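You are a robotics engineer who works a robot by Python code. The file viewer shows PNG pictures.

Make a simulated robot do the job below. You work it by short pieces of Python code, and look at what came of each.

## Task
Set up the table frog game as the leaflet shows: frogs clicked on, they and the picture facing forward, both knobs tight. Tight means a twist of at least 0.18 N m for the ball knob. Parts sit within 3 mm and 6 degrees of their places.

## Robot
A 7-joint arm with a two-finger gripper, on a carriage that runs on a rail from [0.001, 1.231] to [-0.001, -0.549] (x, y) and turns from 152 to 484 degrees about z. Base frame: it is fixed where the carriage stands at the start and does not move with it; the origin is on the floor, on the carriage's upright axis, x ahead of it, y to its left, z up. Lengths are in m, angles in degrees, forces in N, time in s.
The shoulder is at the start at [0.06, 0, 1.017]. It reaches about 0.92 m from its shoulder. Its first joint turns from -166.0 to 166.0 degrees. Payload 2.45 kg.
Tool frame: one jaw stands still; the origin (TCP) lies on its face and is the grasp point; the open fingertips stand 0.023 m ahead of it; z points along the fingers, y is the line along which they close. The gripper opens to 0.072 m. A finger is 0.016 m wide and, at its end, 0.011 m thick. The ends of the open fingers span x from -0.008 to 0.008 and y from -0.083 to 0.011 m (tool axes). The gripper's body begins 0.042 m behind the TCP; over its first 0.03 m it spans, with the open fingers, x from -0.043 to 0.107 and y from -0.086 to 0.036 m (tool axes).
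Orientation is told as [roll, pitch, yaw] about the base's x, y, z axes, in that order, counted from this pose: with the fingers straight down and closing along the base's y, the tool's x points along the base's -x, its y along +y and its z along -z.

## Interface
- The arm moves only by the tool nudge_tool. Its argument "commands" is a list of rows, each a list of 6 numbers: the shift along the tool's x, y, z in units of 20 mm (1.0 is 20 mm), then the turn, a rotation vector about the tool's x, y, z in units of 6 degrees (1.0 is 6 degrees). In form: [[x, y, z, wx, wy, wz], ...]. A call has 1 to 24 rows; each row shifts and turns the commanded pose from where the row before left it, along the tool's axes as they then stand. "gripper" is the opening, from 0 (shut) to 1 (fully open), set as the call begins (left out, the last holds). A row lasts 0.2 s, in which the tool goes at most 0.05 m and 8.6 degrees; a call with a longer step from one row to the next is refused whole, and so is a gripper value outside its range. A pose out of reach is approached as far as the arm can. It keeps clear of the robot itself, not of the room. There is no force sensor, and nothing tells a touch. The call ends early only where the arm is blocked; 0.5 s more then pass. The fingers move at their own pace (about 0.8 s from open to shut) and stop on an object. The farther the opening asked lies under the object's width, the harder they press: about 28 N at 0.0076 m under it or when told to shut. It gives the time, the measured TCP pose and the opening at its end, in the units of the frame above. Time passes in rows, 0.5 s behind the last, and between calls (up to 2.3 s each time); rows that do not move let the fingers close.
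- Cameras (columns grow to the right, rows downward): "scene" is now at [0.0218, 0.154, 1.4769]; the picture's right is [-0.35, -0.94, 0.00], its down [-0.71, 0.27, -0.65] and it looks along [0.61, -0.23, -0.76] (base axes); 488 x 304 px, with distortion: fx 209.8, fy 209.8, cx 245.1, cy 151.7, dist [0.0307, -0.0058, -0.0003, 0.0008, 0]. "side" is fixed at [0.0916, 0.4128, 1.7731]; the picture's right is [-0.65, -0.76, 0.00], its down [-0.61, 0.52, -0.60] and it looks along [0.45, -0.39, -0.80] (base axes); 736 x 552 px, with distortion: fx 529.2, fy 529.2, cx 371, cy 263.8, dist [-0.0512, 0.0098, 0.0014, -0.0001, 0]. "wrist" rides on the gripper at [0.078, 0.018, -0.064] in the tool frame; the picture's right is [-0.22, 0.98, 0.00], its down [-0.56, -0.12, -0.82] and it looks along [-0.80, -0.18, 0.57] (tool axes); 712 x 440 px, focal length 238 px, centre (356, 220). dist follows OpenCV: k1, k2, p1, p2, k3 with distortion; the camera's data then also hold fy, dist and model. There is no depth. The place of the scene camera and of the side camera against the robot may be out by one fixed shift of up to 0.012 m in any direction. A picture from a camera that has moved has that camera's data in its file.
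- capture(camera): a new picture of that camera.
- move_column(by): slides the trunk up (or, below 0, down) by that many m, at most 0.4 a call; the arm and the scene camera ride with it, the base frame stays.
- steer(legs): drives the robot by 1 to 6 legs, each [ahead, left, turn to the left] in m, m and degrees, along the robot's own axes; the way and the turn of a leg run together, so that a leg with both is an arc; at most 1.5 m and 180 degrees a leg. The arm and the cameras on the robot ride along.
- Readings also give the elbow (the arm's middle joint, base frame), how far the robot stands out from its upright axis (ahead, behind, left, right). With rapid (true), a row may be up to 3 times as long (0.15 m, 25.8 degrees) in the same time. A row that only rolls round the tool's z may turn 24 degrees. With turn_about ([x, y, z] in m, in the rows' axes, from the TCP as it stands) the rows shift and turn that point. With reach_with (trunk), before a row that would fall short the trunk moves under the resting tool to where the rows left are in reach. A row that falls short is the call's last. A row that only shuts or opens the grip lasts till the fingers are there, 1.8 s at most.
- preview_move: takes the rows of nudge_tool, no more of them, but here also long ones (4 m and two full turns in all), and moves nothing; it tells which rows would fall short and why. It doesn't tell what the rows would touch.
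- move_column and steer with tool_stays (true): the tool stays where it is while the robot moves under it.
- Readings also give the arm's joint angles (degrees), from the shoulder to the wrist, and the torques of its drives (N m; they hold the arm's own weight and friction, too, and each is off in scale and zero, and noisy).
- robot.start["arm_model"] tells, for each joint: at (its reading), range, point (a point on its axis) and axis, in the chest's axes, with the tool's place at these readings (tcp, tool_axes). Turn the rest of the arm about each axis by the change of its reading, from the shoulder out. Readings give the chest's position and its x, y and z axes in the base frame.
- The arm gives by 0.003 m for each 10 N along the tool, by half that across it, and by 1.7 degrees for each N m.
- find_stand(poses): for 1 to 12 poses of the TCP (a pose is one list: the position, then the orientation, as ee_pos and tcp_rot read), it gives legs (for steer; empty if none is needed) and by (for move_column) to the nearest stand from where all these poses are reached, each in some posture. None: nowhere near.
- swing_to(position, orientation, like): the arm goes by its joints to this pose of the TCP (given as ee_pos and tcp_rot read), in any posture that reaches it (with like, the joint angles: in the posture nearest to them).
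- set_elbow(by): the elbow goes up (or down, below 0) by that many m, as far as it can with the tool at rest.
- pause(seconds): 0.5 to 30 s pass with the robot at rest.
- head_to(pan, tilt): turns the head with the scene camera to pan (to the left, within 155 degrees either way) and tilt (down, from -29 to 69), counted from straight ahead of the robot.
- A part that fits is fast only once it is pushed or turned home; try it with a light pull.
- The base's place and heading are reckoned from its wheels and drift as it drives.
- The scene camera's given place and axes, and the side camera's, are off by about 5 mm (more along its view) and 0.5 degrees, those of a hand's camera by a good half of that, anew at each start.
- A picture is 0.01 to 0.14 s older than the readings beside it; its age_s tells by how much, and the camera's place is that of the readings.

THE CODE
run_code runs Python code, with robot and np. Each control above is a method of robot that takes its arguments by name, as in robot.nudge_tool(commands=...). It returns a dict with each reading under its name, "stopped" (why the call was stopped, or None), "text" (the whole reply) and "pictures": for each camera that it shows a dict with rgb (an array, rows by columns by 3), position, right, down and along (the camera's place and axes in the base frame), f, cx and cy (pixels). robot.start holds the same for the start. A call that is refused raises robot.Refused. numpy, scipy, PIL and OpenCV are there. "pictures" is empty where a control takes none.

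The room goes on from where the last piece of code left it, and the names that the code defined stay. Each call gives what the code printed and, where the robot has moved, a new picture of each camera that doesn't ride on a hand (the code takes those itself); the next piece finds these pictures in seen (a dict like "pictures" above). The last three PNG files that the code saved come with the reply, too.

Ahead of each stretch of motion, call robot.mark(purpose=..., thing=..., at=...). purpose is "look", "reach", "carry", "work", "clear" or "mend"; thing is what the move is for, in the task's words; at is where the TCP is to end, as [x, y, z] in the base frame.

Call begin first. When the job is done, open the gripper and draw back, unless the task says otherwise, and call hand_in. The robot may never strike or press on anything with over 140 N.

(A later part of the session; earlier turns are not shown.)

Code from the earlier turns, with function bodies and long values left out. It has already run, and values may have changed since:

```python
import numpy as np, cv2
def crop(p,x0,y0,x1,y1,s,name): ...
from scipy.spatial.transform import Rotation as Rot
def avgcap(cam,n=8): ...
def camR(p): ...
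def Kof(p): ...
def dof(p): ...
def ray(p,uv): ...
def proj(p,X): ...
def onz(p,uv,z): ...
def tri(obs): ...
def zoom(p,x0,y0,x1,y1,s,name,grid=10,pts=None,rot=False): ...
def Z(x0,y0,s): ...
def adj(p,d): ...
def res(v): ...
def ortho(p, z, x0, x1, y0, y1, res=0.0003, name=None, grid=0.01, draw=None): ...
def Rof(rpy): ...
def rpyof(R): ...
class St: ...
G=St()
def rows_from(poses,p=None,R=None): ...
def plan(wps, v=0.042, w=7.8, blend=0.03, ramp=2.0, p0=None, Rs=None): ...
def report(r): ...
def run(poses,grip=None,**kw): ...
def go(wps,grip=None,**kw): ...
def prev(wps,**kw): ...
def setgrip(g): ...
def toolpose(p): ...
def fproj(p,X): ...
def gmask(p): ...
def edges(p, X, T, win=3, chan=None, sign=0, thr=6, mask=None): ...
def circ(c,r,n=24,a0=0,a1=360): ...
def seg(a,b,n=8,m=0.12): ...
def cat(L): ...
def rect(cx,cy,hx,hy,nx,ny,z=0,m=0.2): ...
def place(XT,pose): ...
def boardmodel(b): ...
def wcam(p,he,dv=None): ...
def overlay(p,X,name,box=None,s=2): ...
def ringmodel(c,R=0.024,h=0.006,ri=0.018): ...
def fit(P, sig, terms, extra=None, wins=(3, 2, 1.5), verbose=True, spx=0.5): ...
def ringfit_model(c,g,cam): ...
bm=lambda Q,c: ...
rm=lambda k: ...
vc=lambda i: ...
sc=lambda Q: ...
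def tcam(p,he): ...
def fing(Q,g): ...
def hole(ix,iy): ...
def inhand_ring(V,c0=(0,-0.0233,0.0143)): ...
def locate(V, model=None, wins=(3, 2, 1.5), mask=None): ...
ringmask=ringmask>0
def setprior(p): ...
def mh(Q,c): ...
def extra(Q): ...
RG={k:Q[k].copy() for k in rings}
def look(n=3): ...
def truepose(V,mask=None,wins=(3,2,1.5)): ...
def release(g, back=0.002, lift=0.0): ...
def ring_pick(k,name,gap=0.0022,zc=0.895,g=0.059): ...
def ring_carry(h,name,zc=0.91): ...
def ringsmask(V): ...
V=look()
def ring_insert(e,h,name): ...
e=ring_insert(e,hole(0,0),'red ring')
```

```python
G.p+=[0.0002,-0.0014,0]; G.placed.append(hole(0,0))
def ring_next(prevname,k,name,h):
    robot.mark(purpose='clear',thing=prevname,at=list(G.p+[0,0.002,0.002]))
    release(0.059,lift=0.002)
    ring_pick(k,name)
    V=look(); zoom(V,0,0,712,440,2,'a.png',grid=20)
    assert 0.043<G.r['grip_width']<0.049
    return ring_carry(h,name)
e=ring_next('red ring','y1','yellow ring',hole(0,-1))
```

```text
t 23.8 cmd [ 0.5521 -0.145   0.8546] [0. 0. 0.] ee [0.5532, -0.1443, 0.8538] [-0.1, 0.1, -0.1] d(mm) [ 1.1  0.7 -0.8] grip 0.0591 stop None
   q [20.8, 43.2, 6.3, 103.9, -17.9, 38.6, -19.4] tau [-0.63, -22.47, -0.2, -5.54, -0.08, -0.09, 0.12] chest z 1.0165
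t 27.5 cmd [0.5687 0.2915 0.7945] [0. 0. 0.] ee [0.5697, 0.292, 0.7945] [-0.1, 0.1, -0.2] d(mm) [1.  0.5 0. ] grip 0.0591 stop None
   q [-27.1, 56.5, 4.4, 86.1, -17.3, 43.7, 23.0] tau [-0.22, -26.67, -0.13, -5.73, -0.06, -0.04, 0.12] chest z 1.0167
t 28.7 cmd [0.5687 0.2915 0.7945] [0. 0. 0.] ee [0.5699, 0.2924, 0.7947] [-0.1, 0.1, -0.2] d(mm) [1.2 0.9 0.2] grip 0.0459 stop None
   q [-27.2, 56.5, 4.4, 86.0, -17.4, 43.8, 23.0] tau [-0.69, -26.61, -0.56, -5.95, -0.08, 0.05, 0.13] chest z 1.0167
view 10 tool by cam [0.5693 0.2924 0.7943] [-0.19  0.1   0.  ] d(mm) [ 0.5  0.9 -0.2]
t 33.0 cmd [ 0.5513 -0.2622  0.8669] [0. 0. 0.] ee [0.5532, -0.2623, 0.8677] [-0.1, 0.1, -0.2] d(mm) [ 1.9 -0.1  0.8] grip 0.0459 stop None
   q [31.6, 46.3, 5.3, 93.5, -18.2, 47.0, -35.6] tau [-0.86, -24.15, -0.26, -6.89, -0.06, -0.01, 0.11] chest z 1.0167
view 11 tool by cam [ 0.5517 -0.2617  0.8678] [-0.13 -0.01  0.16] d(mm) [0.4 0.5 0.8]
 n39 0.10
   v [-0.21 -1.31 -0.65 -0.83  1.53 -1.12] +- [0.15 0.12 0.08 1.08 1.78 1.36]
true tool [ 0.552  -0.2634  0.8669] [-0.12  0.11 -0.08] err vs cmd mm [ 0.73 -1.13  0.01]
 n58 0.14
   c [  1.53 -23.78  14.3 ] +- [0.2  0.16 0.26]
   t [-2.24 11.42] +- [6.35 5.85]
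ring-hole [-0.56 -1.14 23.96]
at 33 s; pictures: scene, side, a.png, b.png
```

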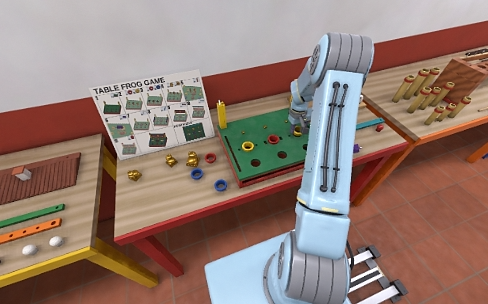

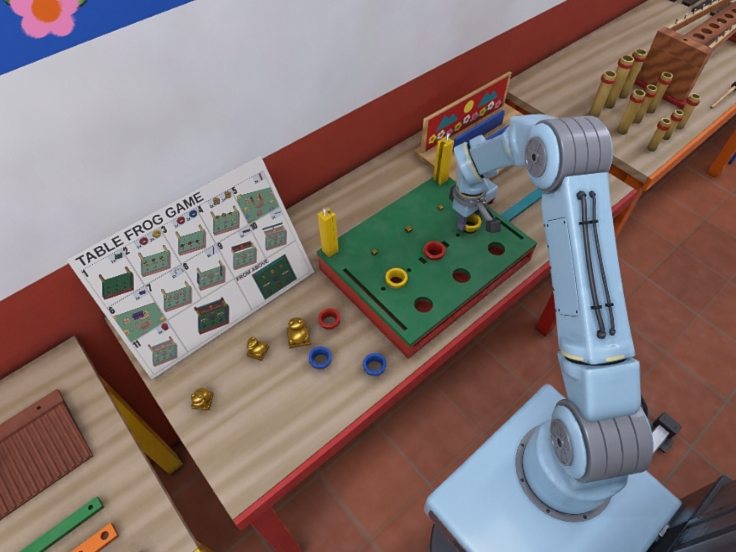

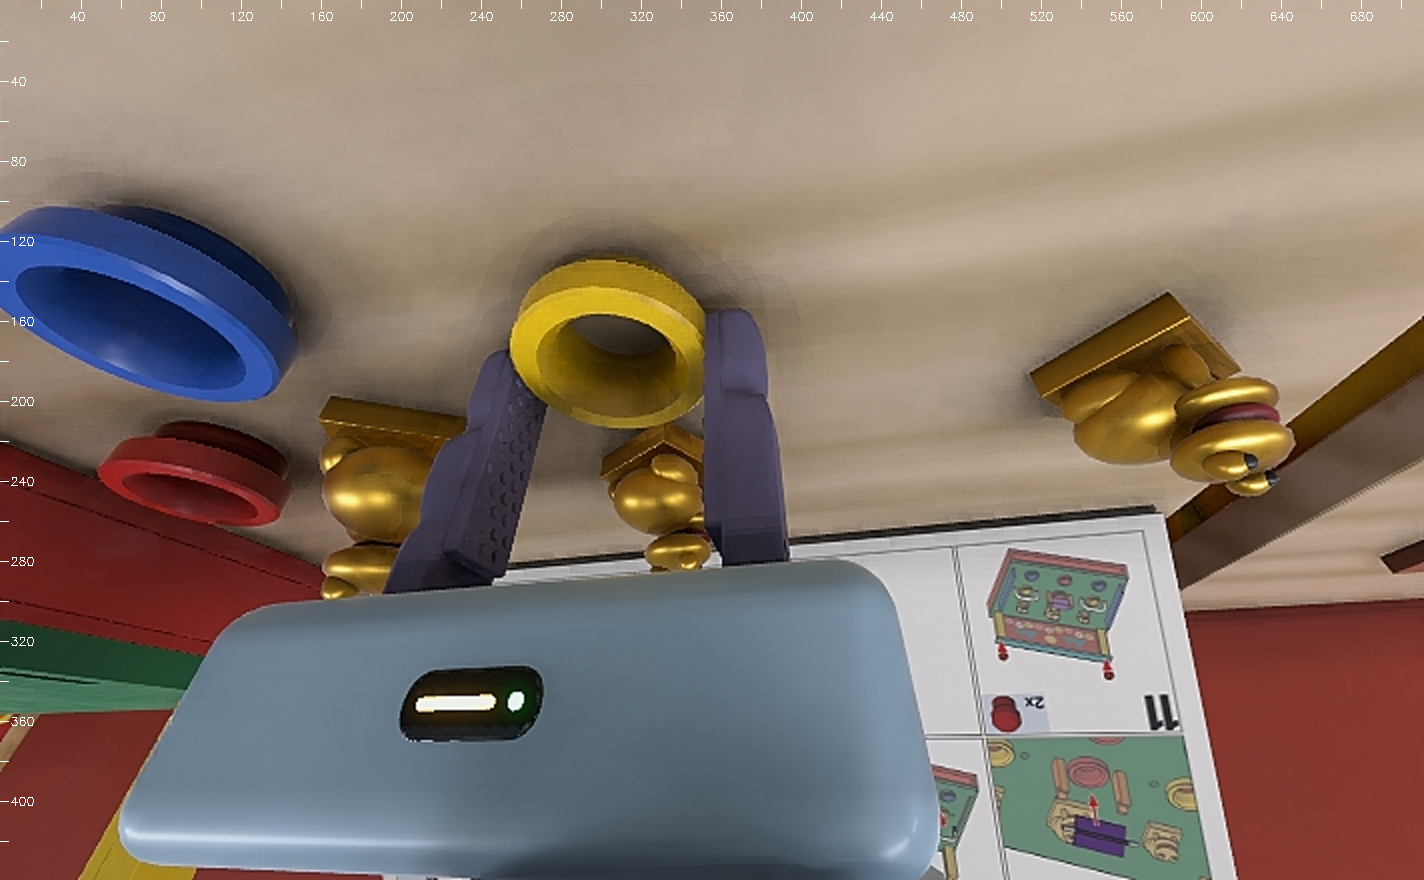

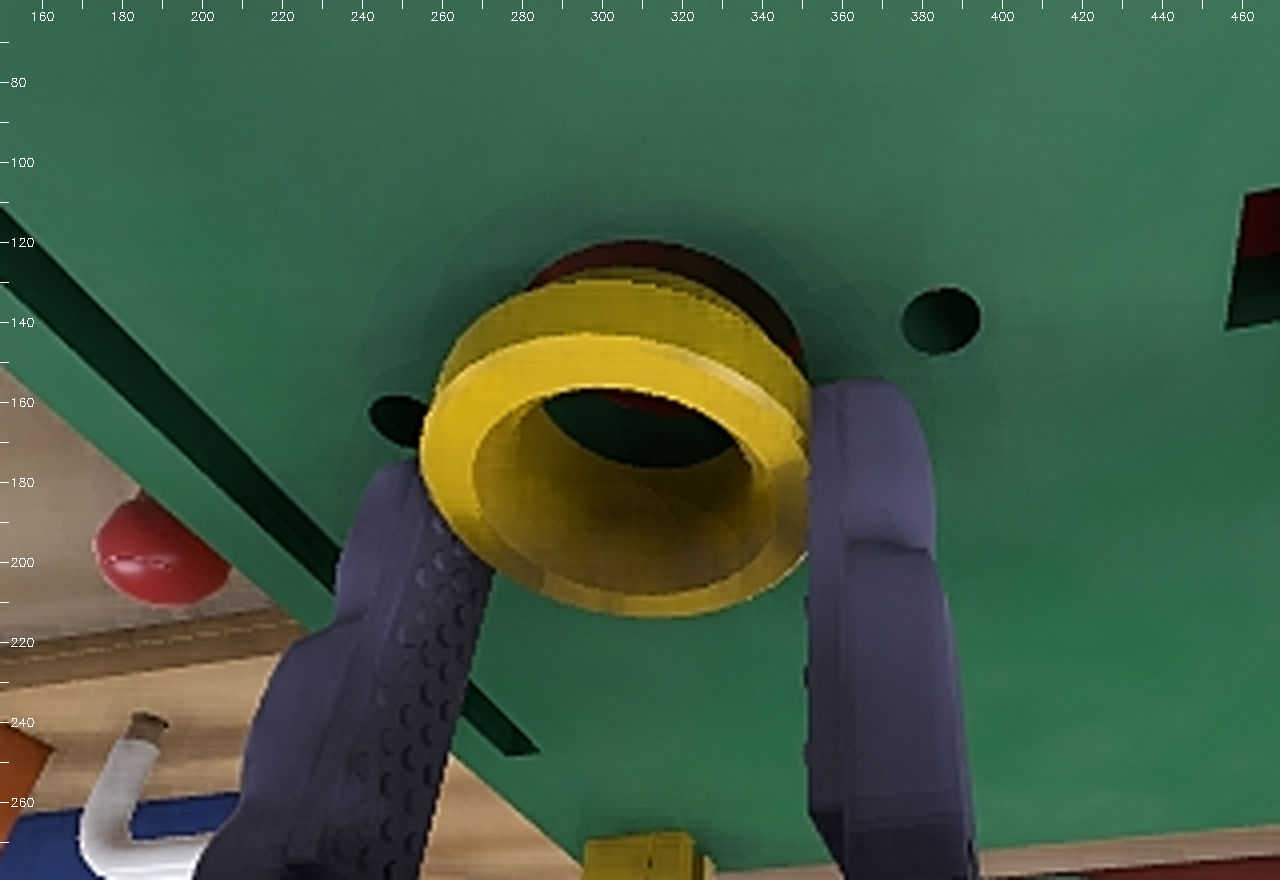

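```python
e=ring_insert(e,hole(0,-1),'yellow ring')
assert e[2]<0.0117
G.placed.append(hole(0,-1)); G.p+=[0.0006,-0.0003,0]
e=ring_next('yellow ring','b1','blue ring',hole(1,-1))
```

```text
t 34.3 cmd [ 0.5518 -0.2611  0.8523] [0. 0. 0.] ee [0.552, -0.262, 0.8573] [-0.6, -0.4, -0.4] d(mm) [ 0.2 -0.9  5. ] grip 0.0457 stop None
   q [31.9, 47.1, 6.1, 94.0, -19.7, 45.2, -33.0] tau [-2.1, -19.42, 1.2, -4.64, 0.13, -0.19, 0.02] chest z 1.0167
view 12 tool by cam [ 0.5505 -0.2624  0.8585] [-0.8  -0.15 -0.24] d(mm) [-1.3 -1.3  6.1]
 n35 0.13
   v [ 0.13 -0.51  0.91 -3.52 -0.2  -3.16] +- [0.1  0.13 0.07 1.04 1.74 1.07]
true tool [ 0.5515 -0.2625  0.8577] [-0.62 -0.18 -0.37] err vs cmd mm [-0.33 -1.4   5.33]
 n42 0.59
   c [ -1.45 -25.52  15.06] +- [0.4  0.23 0.46]
   t [-44.3  -73.33] +- [ 9.81 10.22]
ring-hole [ 1.86 -2.15 14.19]
Traceback (most recent call last):
  File "code23", line 3, in <module>
    assert e[2]<0.0117
           ^^^^^^^^^^^
AssertionError
at 34 s; pictures: scene, side, b.png
```

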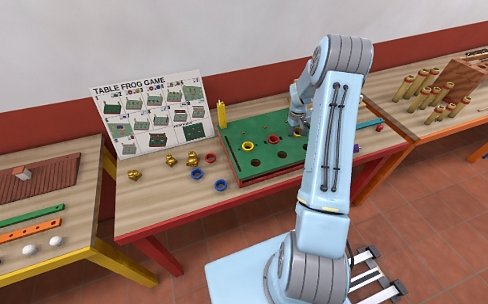

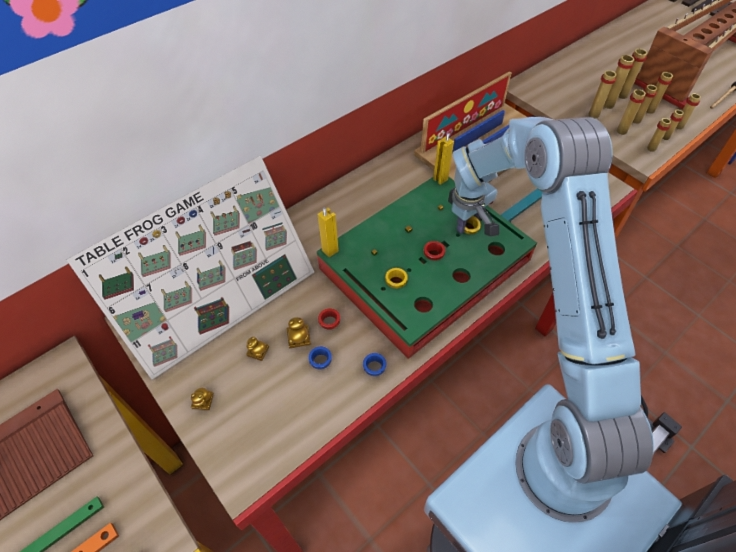

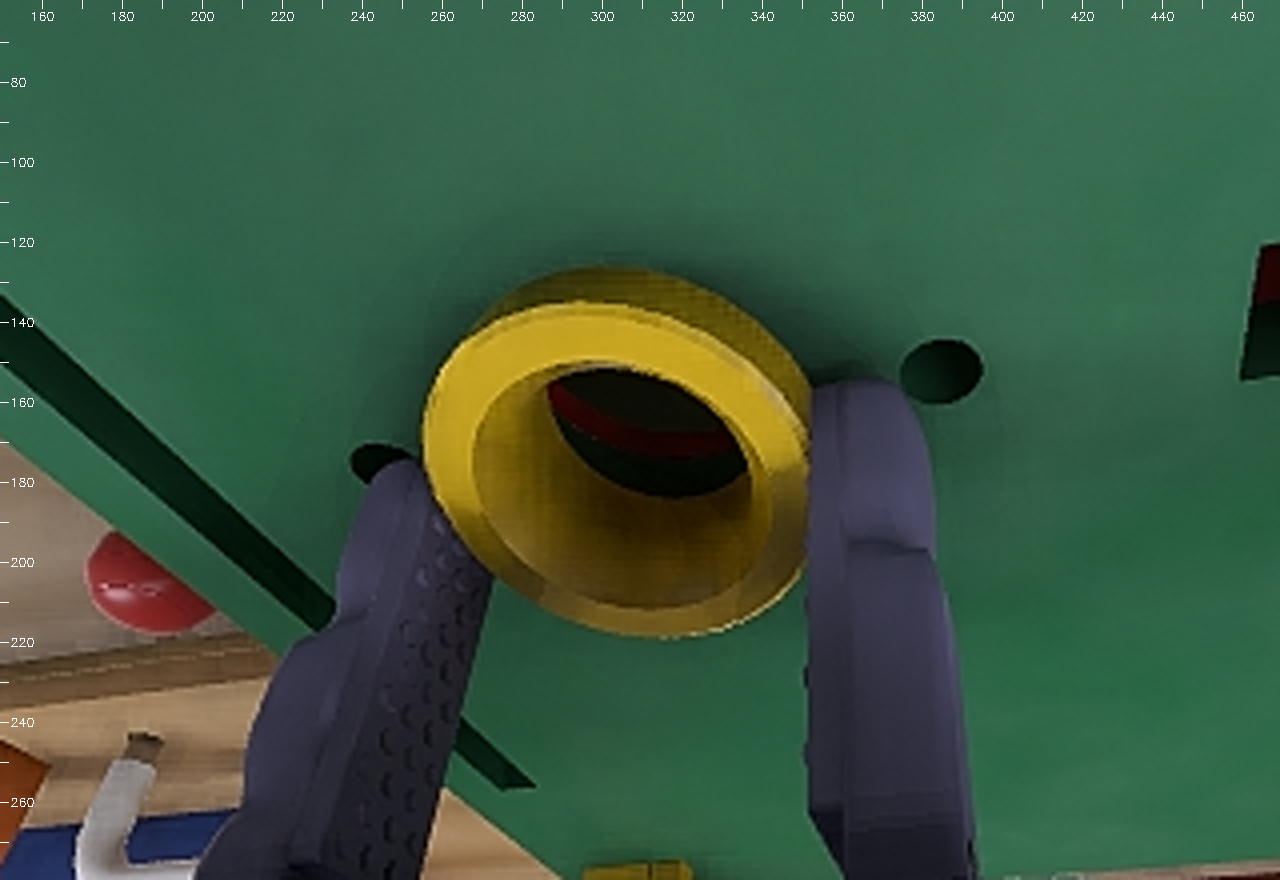

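```python
V=G.views[-1]
def ring_tilt(V,c0,t0):
    def m(Q,c):
        R,h,ri=G.rg; X,T=cat([circ([0,0,0],R-0.0003,16,135,225),circ([0,0,0],ri,30),circ([0,0,h],R,14,-40,40)])
        Rr=Rot.from_rotvec([Q['t'][0],Q['t'][1],0]).as_matrix(); return X@Rr.T+Q['c'],T@Rr.T
    Q=fit({'c':c0,'t':t0},{'c':(c0,0.003),'t':(t0,0.1)},[(lambda Q:tcam(V,G.he),m,{})],wins=(5,3,2,1.5))
    overlay(tcam(V,G.he),m(Q,0)[0],'a.png','auto'); return Q
Qr=ring_tilt(V,[0.003,-0.024,0.0143],[0,-0.25])
t,R=truepose(V,ringmask|ringsmask(V)); Rr=R@Rot.from_rotvec([*Qr['t'],0]).as_matrix(); c=t+R@Qr['c']; h=hole(0,-1)
for nm,v in dict(top=[0,0,0],sleeve_far=[-0.019,0,0.0205],sleeve_near=[0.019,0,0.0205],fl_near=[0.0235,0,0.0104],fl_far=[-0.0235,0,0.0104],bot=[0,0,0.0205]).items(): print(nm,((c+Rr@v-h)*1e3).round(1))
```

```text
n57 0.16
   c [  2.8  -23.76  13.92] +- [0.18 0.13 0.24]
   t [ -40.98 -185.9 ] +- [8.57 7.84]
 n35 0.13
   v [ 0.13 -0.51  0.91 -3.52 -0.2  -3.16] +- [0.1  0.13 0.07 1.04 1.74 1.07]
true tool [ 0.5515 -0.2625  0.8577] [-0.62 -0.18 -0.37] err vs cmd mm [-0.33 -1.4   5.33]
top [-2.7 -0.4 15.6]
sleeve_far [19.8  0.1 -1. ]
sleeve_near [-17.5   0.4  -8.1]
fl_near [-23.8   0.1   1. ]
fl_far [22.4 -0.2  9.8]
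bot [ 1.2  0.2 -4.5]
at 34 s; pictures: a.png
```

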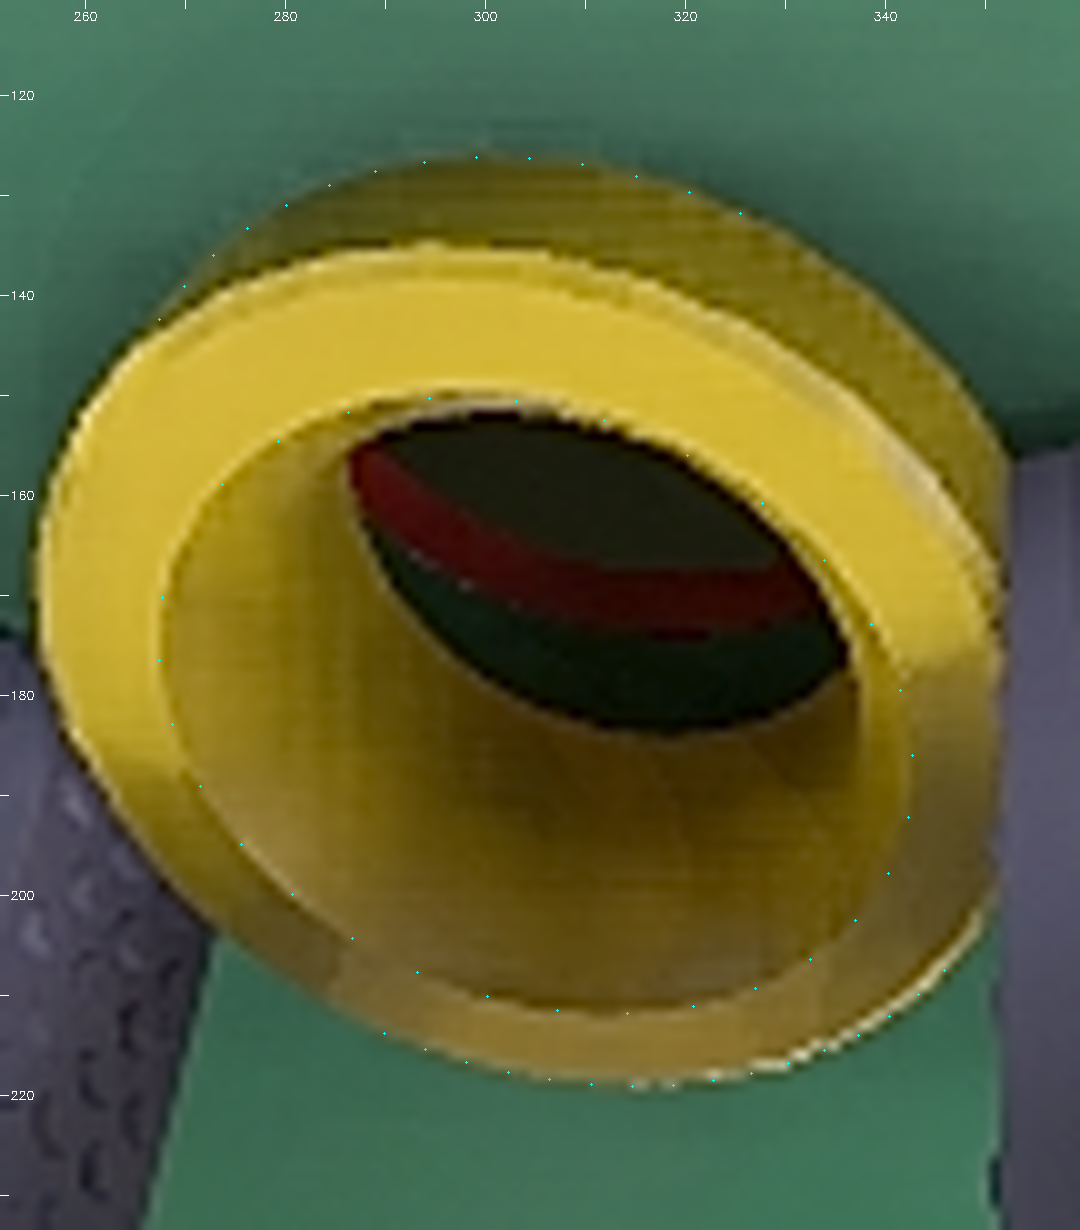

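```python
robot.mark(purpose='mend',thing='yellow ring',at=[0.5525,G.p[1],0.8515])
y=G.p[1]
run([(np.array([x,y,z]),G.R.copy()) for x,z in[(0.5505,0.8565),(0.5497,0.8582),(0.5497,0.8582),(0.5499,0.8560),(0.5506,0.8545),(0.5517,0.8530),(0.5523,0.8515)]])
V=look(); t,R=truepose(V,ringmask|ringsmask(V)); Qr=ring_tilt(V,[0.002,-0.024,0.0143],[0,-0.05]); print(((t+R@Qr['c']-h)*1e3).round(2))
```

```text
t 35.9 cmd [ 0.5523 -0.2611  0.8515] [0. 0. 0.] ee [0.5526, -0.2609, 0.8547] [-0.4, 0.3, -0.1] d(mm) [0.3 0.2 3.2] grip 0.0457 stop None
   q [31.8, 47.5, 6.1, 93.6, -19.9, 45.9, -33.3] tau [-1.44, -21.3, 1.57, -6.01, 0.33, -0.35, -0.02] chest z 1.0165
view 13 tool by cam [ 0.5521 -0.2615  0.8567] [-0.58  0.42 -0.01] d(mm) [-0.2 -0.4  5.2]
 n35 0.14
   v [-0.09 -0.83  0.16 -3.89  3.15 -2.43] +- [0.09 0.12 0.07 1.02 1.71 1.08]
true tool [ 0.5523 -0.262   0.855 ] [-0.52  0.4  -0.17] err vs cmd mm [-0.04 -0.89  3.52]
 n57 0.13
   c [  2.41 -23.54  13.62] +- [0.17 0.13 0.23]
   t [-12.12 -89.3 ] +- [7.51 6.44]
[-1.57  0.4  13.23]
at 36 s; pictures: scene, side, a.png
```

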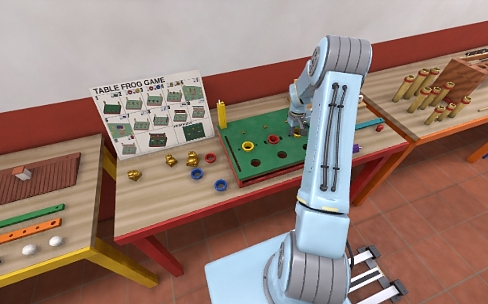

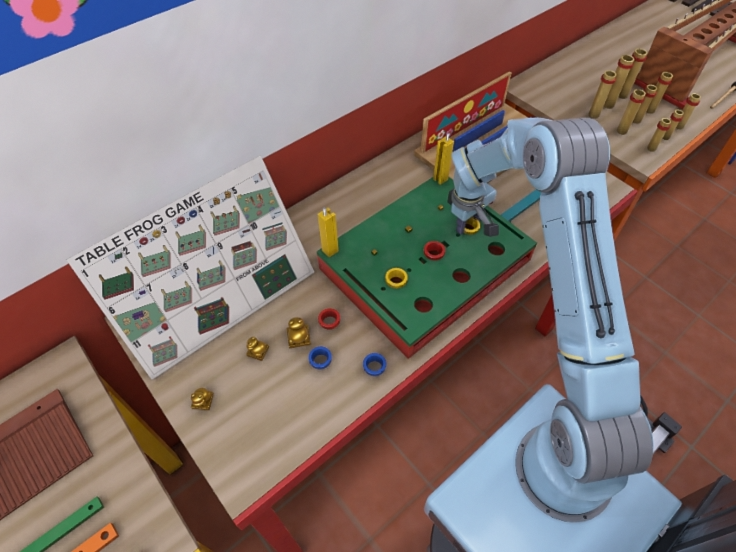

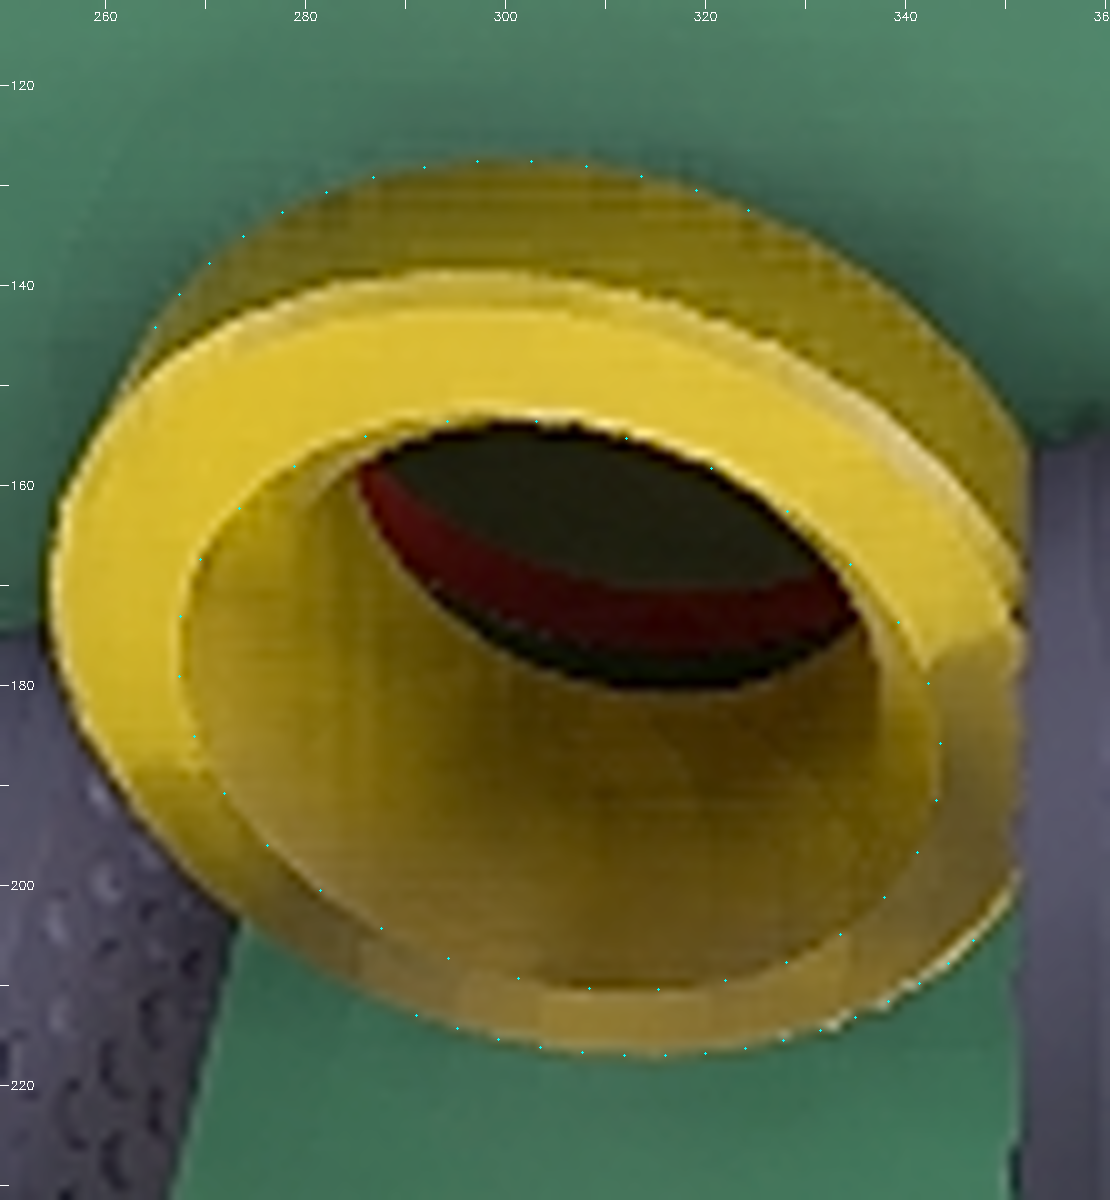

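```python
robot.mark(purpose='clear',thing='yellow ring',at=list(G.p+[0,0.002,0.004]))
release(0.059,lift=0.0035)
V=look(); t,R=truepose(V,ringmask|ringsmask(V)); Qr=ring_tilt(V,[0.001,-0.0255,0.0163],[0,0]); print(((t+R@Qr['c']-h)*1e3).round(2))
```

```text
t 36.7 cmd [ 0.5523 -0.2591  0.855 ] [0. 0. 0.] ee [0.5539, -0.2594, 0.856] [0.1, 0.1, -0.1] d(mm) [ 1.6 -0.3  1. ] grip 0.0595 stop None
   q [32.0, 47.4, 6.5, 93.6, -19.6, 46.0, -33.5] tau [-0.42, -24.87, 0.4, -6.15, -0.02, -0.15, 0.04] chest z 1.0174
view 14 tool by cam [ 0.5528 -0.2582  0.8562] [-0.13  0.14  0.01] d(mm) [0.5 0.9 1.2]
 n37 0.13
   v [ 0.19 -0.88 -0.29 -0.6   2.44 -2.24] +- [0.09 0.12 0.07 0.99 1.6  1.06]
true tool [ 0.5534 -0.2598  0.8556] [-0.04  0.21 -0.16] err vs cmd mm [ 1.05 -0.65  0.61]
 n59 0.14
   c [  1.94 -26.3   16.5 ] +- [0.19 0.15 0.25]
   t [-3.84  8.71] +- [6.73 5.85]
[ 0.02 -0.02 10.73]
at 37 s; pictures: scene, side, a.png
```

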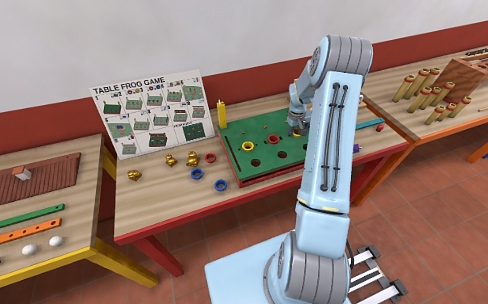

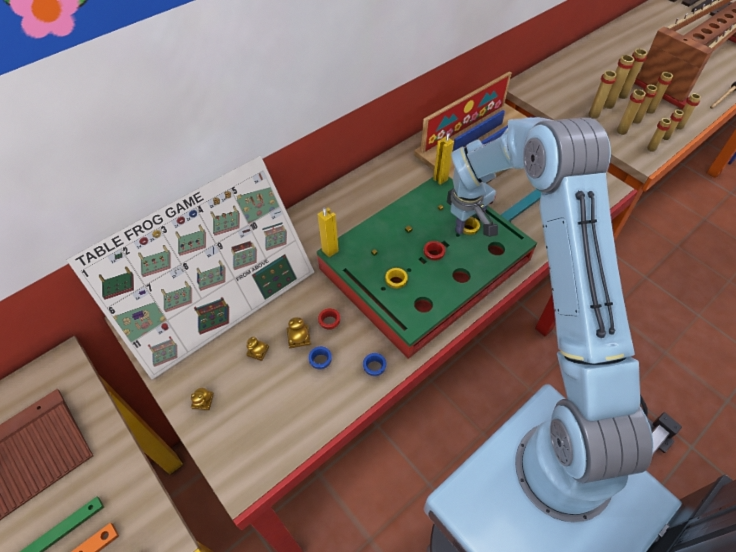

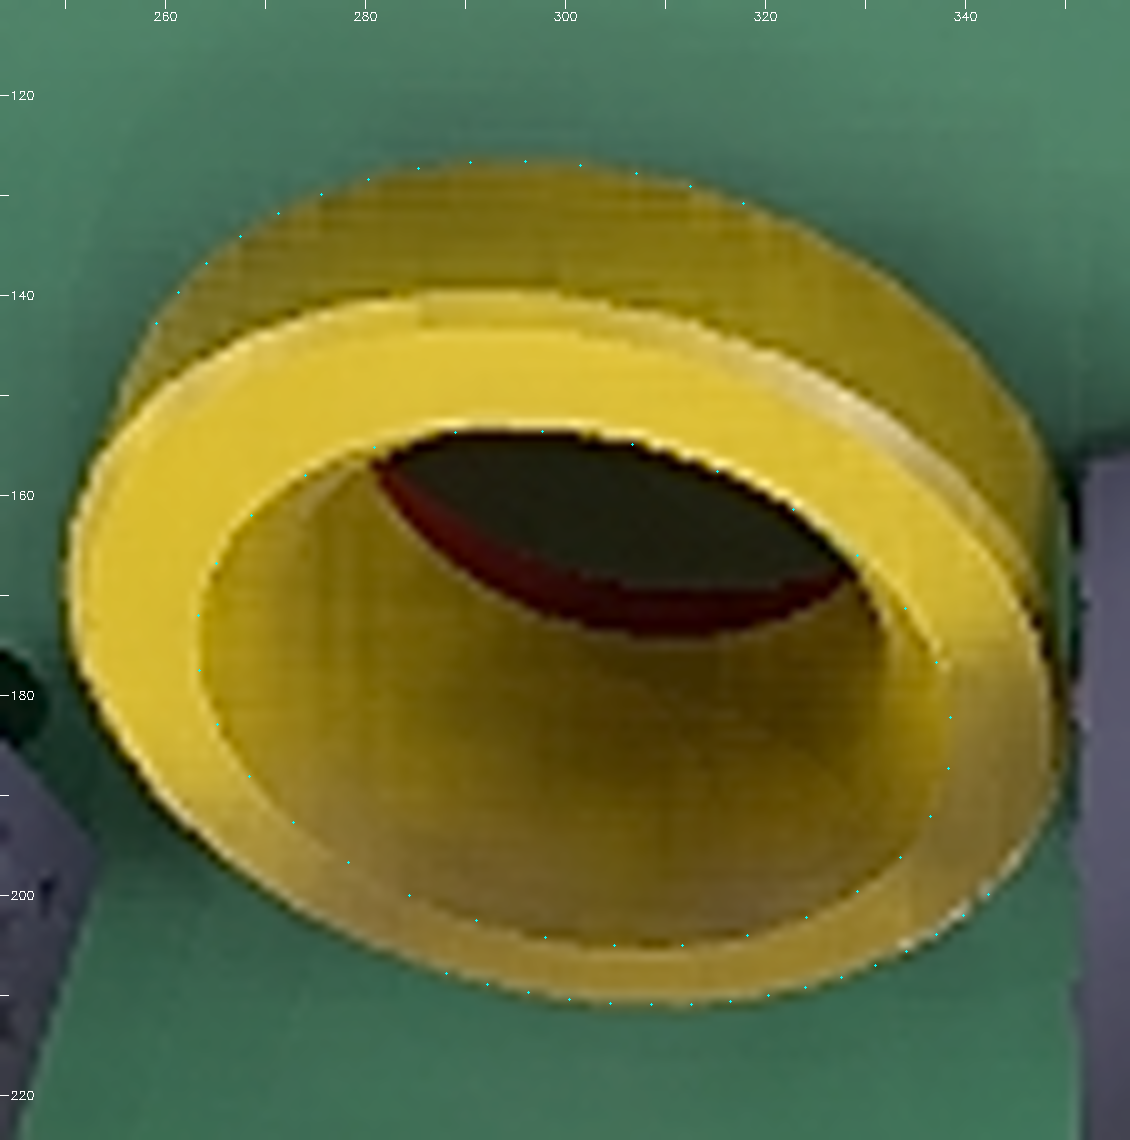

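```python
G.placed.append(hole(0,-1)); G.p+=[0.0008,-0.0004,0.0002]
ring_pick('b1','blue ring')
V=look(); zoom(V,0,0,712,440,2,'a.png',grid=20)
assert 0.043<G.r['grip_width']<0.049
e=ring_carry(hole(1,-1),'blue ring')
```

```text
t 40.1 cmd [0.449  0.1211 0.7945] [0. 0. 0.] ee [0.4509, 0.1217, 0.7943] [0.2, 0.1, -0.2] d(mm) [ 1.9  0.6 -0.2] grip 0.0595 stop None
   q [-15.9, 43.4, 1.5, 125.0, -8.0, 13.6, 18.3] tau [-1.1, -20.47, -1.04, -2.54, 0.02, -0.02, 0.15] chest z 1.0174
t 41.1 cmd [0.449  0.1211 0.7945] [0. 0. 0.] ee [0.4506, 0.1217, 0.794] [0.2, 0.1, -0.2] d(mm) [ 1.6  0.6 -0.5] grip 0.0469 stop None
   q [-15.9, 43.4, 1.5, 125.1, -8.0, 13.5, 18.3] tau [-0.55, -20.58, -0.43, -2.9, 0.0, 0.04, 0.07] chest z 1.0174
view 15 tool by cam [0.4503 0.1211 0.7946] [ 0.01  0.12 -0.02] d(mm) [1.2 0.  0.1]
t 44.6 cmd [ 0.4664 -0.2621  0.8669] [0. 0. 0.] ee [0.4679, -0.2632, 0.8687] [0.2, 0.2, -0.2] d(mm) [ 1.5 -1.1  1.8] grip 0.0469 stop None
   q [36.0, 39.3, 4.3, 110.0, -14.6, 36.1, -37.1] tau [-1.08, -22.48, -0.69, -5.35, 0.01, -0.12, 0.14] chest z 1.0174
view 16 tool by cam [ 0.4664 -0.263   0.8673] [-0.01  0.17 -0.1 ] d(mm) [-0.  -0.9  0.4]
 n88 0.11
   v [ 0.03  0.31 -0.94 -0.67  1.96 -2.16] +- [0.06 0.13 0.12 0.78 1.27 0.72]
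true tool [ 0.467  -0.2626  0.8668] [ 0.02  0.22 -0.21] err vs cmd mm [ 0.62 -0.46 -0.08]
 n57 0.17
   c [  1.51 -24.23  13.9 ] +- [0.2  0.15 0.25]
   t [3.2  8.62] +- [6.7  5.55]
ring-hole [-0.74 -0.88 24.22]
at 45 s; pictures: scene, side, a.png, b.png
```

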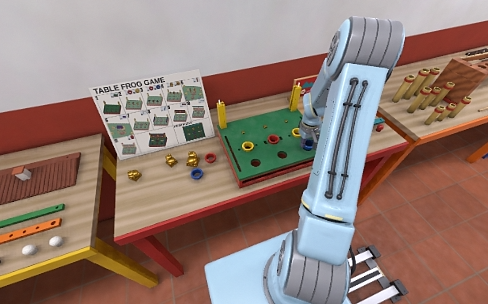

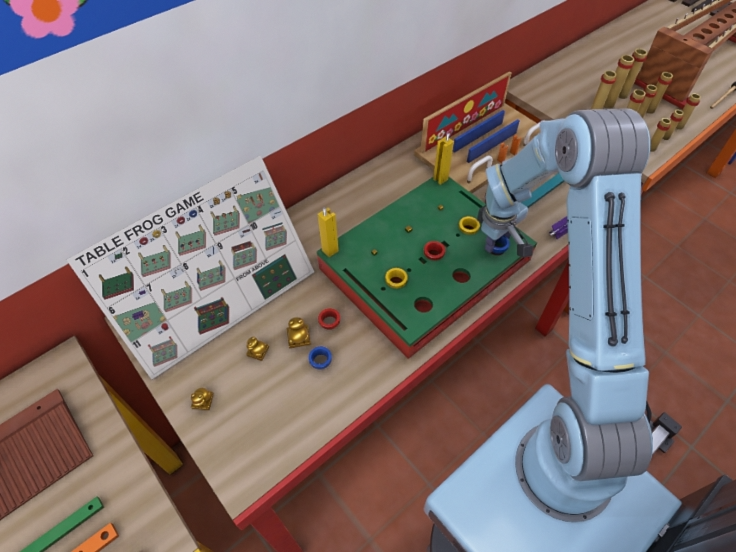

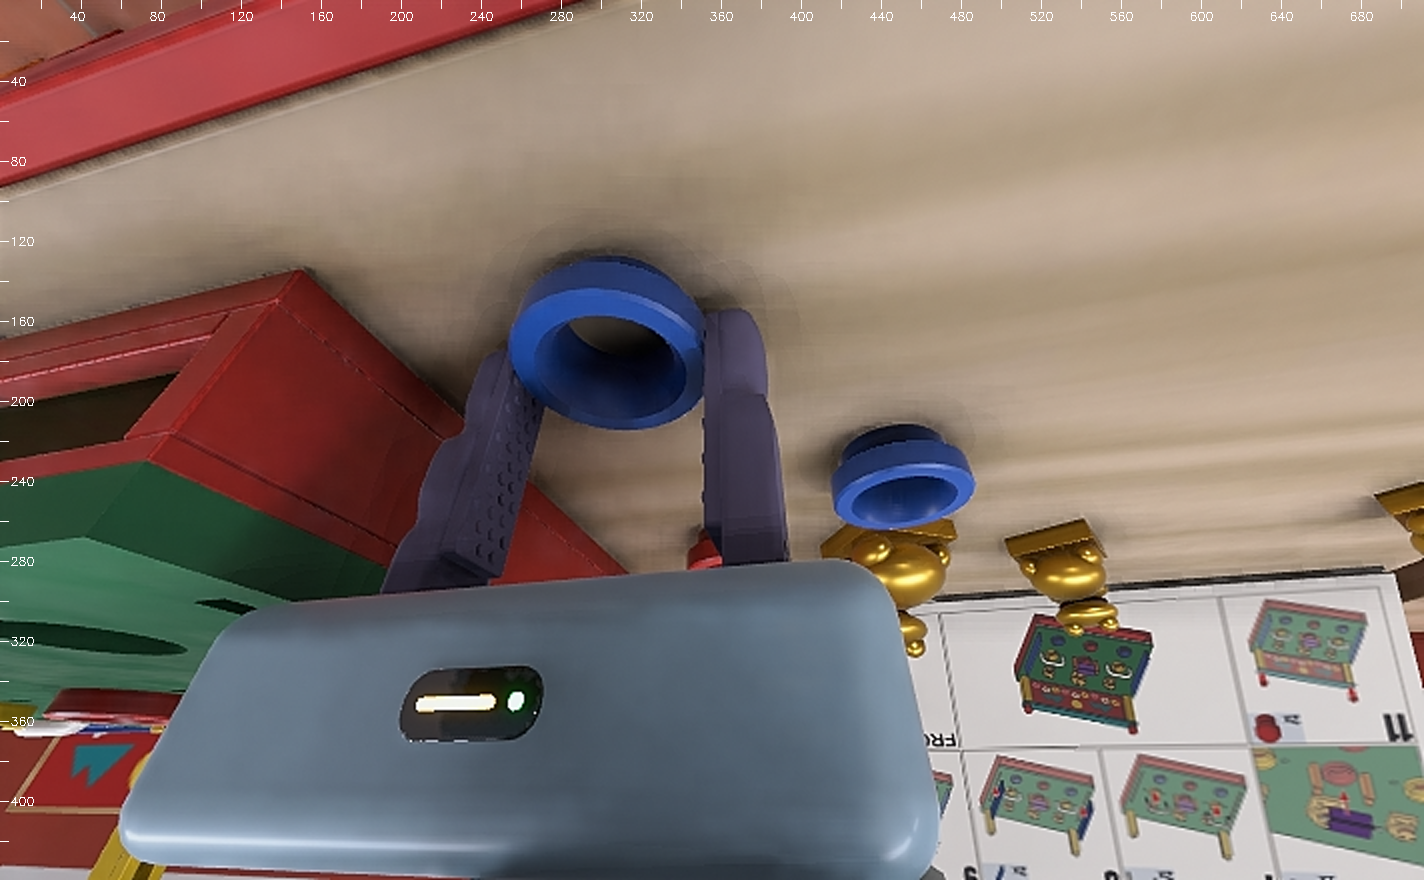

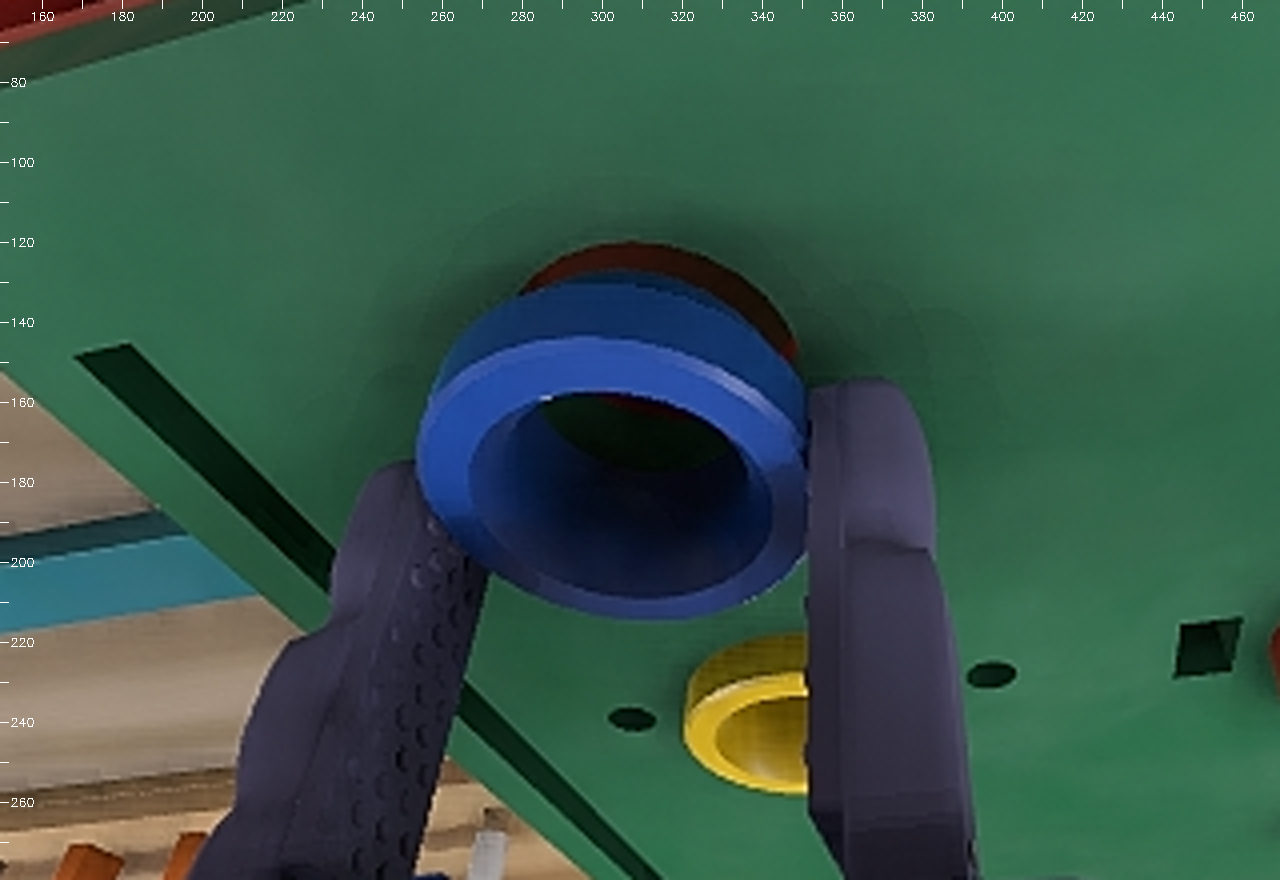

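```python
e=ring_insert(e+[0.0005,0,0],hole(1,-1),'blue ring')
```

```text
t 45.7 cmd [ 0.4666 -0.2612  0.8521] [0. 0. 0.] ee [0.4679, -0.2606, 0.8531] [0.1, 0.1, -0.2] d(mm) [1.3 0.6 1. ] grip 0.0469 stop None
   q [35.6, 40.8, 4.1, 110.3, -14.2, 33.8, -36.2] tau [-0.12, -20.2, -0.09, -5.05, -0.01, -0.02, 0.02] chest z 1.0174
view 17 tool by cam [ 0.4666 -0.2609  0.8531] [-0.08  0.12 -0.02] d(mm) [-0.1  0.3  1. ]
 n87 0.11
   v [-0.28 -0.49  0.24 -1.2   1.61 -3.21] +- [0.06 0.12 0.1  0.72 1.18 0.7 ]
true tool [ 0.4668 -0.2613  0.8531] [-0.06  0.16 -0.25] err vs cmd mm [ 0.19 -0.12  1.04]
 n58 0.14
   c [  1.35 -24.29  14.06] +- [0.19 0.14 0.24]
   t [4.26 7.47] +- [6.84 5.53]
ring-hole [-0.76  0.27 10.38]
at 46 s; pictures: scene, side, b.png
```

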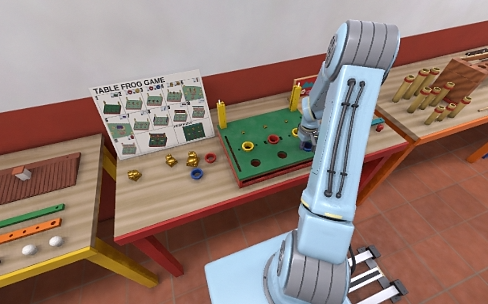

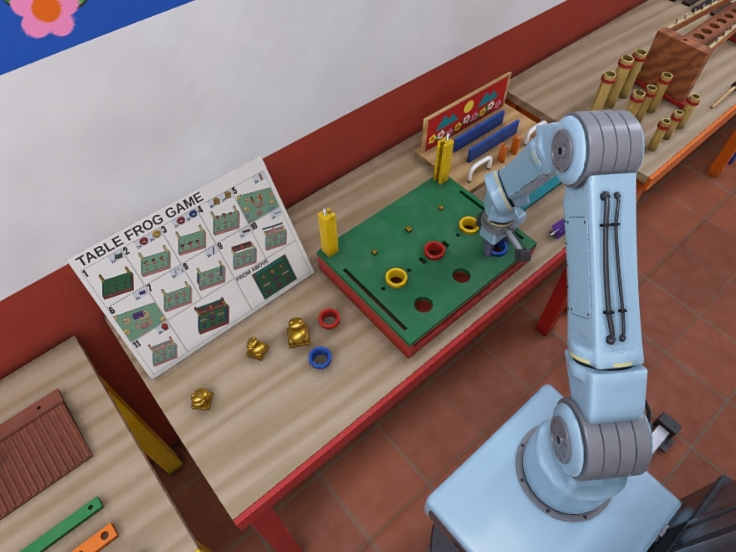

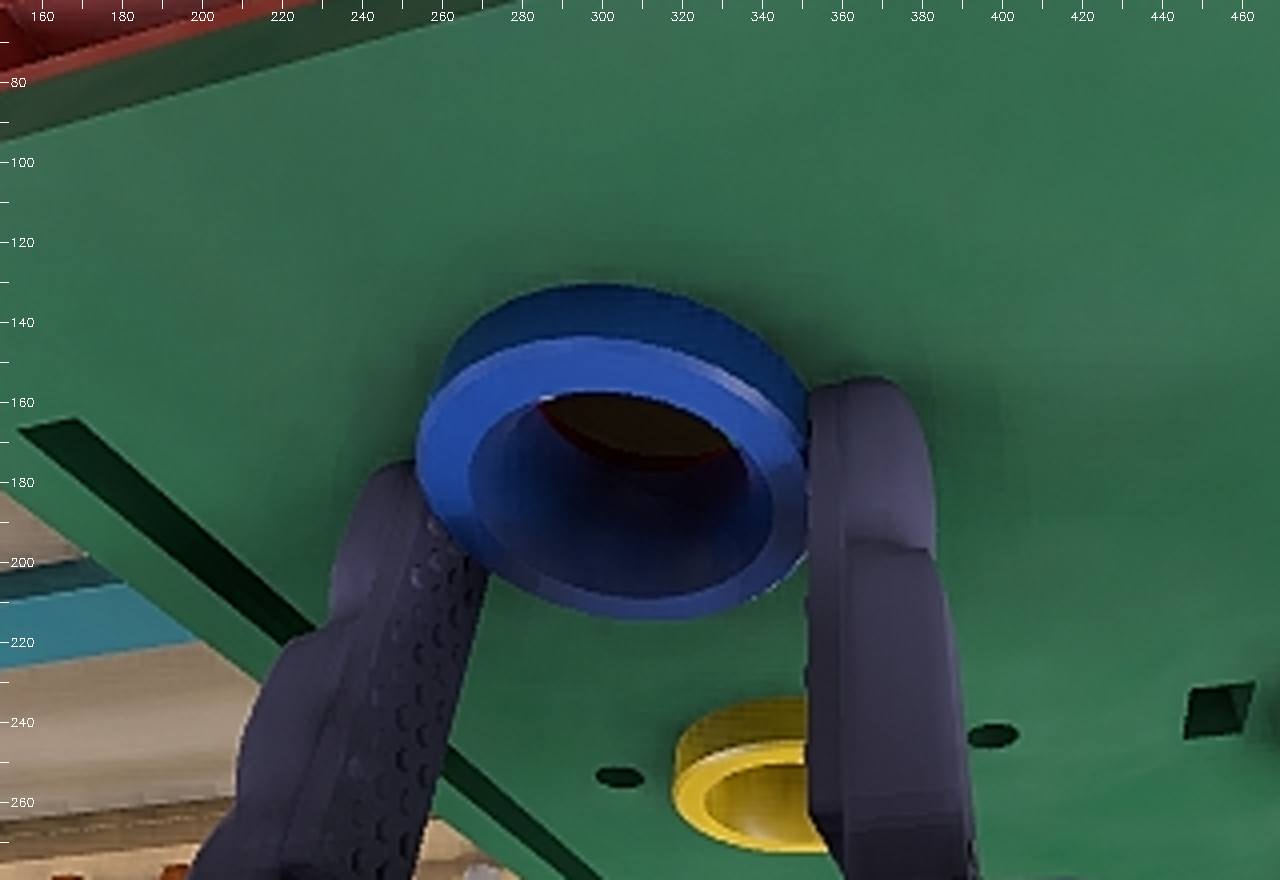

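```python
G.placed.append(hole(1,-1)); G.p+=[0.0005,0,0]
e=ring_next('blue ring','b2','blue ring',hole(1,1))
```

```text
t 46.4 cmd [ 0.4671 -0.2592  0.8541] [0. 0. 0.] ee [0.4654, -0.2596, 0.8553] [0.1, 0.1, -0.2] d(mm) [-1.7 -0.4  1.2] grip 0.0588 stop None
   q [35.4, 40.4, 4.1, 110.7, -14.1, 33.8, -36.0] tau [-1.0, -22.33, -0.29, -5.3, -0.05, -0.16, 0.09] chest z 1.0174
t 50.3 cmd [0.5345 0.1969 0.7945] [0. 0. 0.] ee [0.5339, 0.1967, 0.7944] [0.1, 0.1, -0.2] d(mm) [-0.6 -0.2 -0.1] grip 0.0588 stop None
   q [-21.3, 49.8, 1.8, 103.7, -10.7, 30.8, 17.3] tau [-0.5, -23.44, -0.57, -4.96, -0.02, -0.06, 0.12] chest z 1.017
t 51.3 cmd [0.5345 0.1969 0.7945] [0. 0. 0.] ee [0.5341, 0.1965, 0.7942] [0.1, 0.1, -0.2] d(mm) [-0.4 -0.4 -0.3] grip 0.0459 stop None
   q [-21.3, 49.9, 1.7, 103.6, -10.8, 30.8, 17.3] tau [-0.27, -24.12, -0.53, -4.82, -0.05, 0.03, 0.07] chest z 1.017
view 18 tool by cam [0.5339 0.1964 0.794 ] [-0.15  0.15 -0.03] d(mm) [-0.5 -0.6 -0.5]
t 54.2 cmd [ 0.4668 -0.0319  0.8669] [0. 0. 0.] ee [0.4683, -0.0323, 0.8681] [0.1, 0.1, -0.2] d(mm) [ 1.5 -0.4  1.2] grip 0.0459 stop None
   q [6.4, 33.1, 2.3, 125.2, -9.9, 25.2, -7.3] tau [-0.7, -19.11, -1.07, -4.61, -0.16, 0.04, 0.13] chest z 1.017
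view 19 tool by cam [ 0.4668 -0.0318  0.8667] [-0.13  0.2   0.04] d(mm) [ 0.   0.1 -0.2]
 n101 0.08
   v [-0.33 -0.02 -0.14 -0.68  1.01 -1.53] +- [0.07 0.1  0.12 0.59 1.08 0.63]
true tool [ 0.4671 -0.032   0.8672] [-0.05  0.15 -0.13] err vs cmd mm [ 0.28 -0.16  0.25]
 n55 0.13
   c [  0.28 -24.02  14.27] +- [0.21 0.16 0.26]
   t [ 2.74 11.67] +- [7.05 5.67]
ring-hole [ 0.21 -0.39 24.19]
at 54 s; pictures: scene, side, a.png, b.png
```

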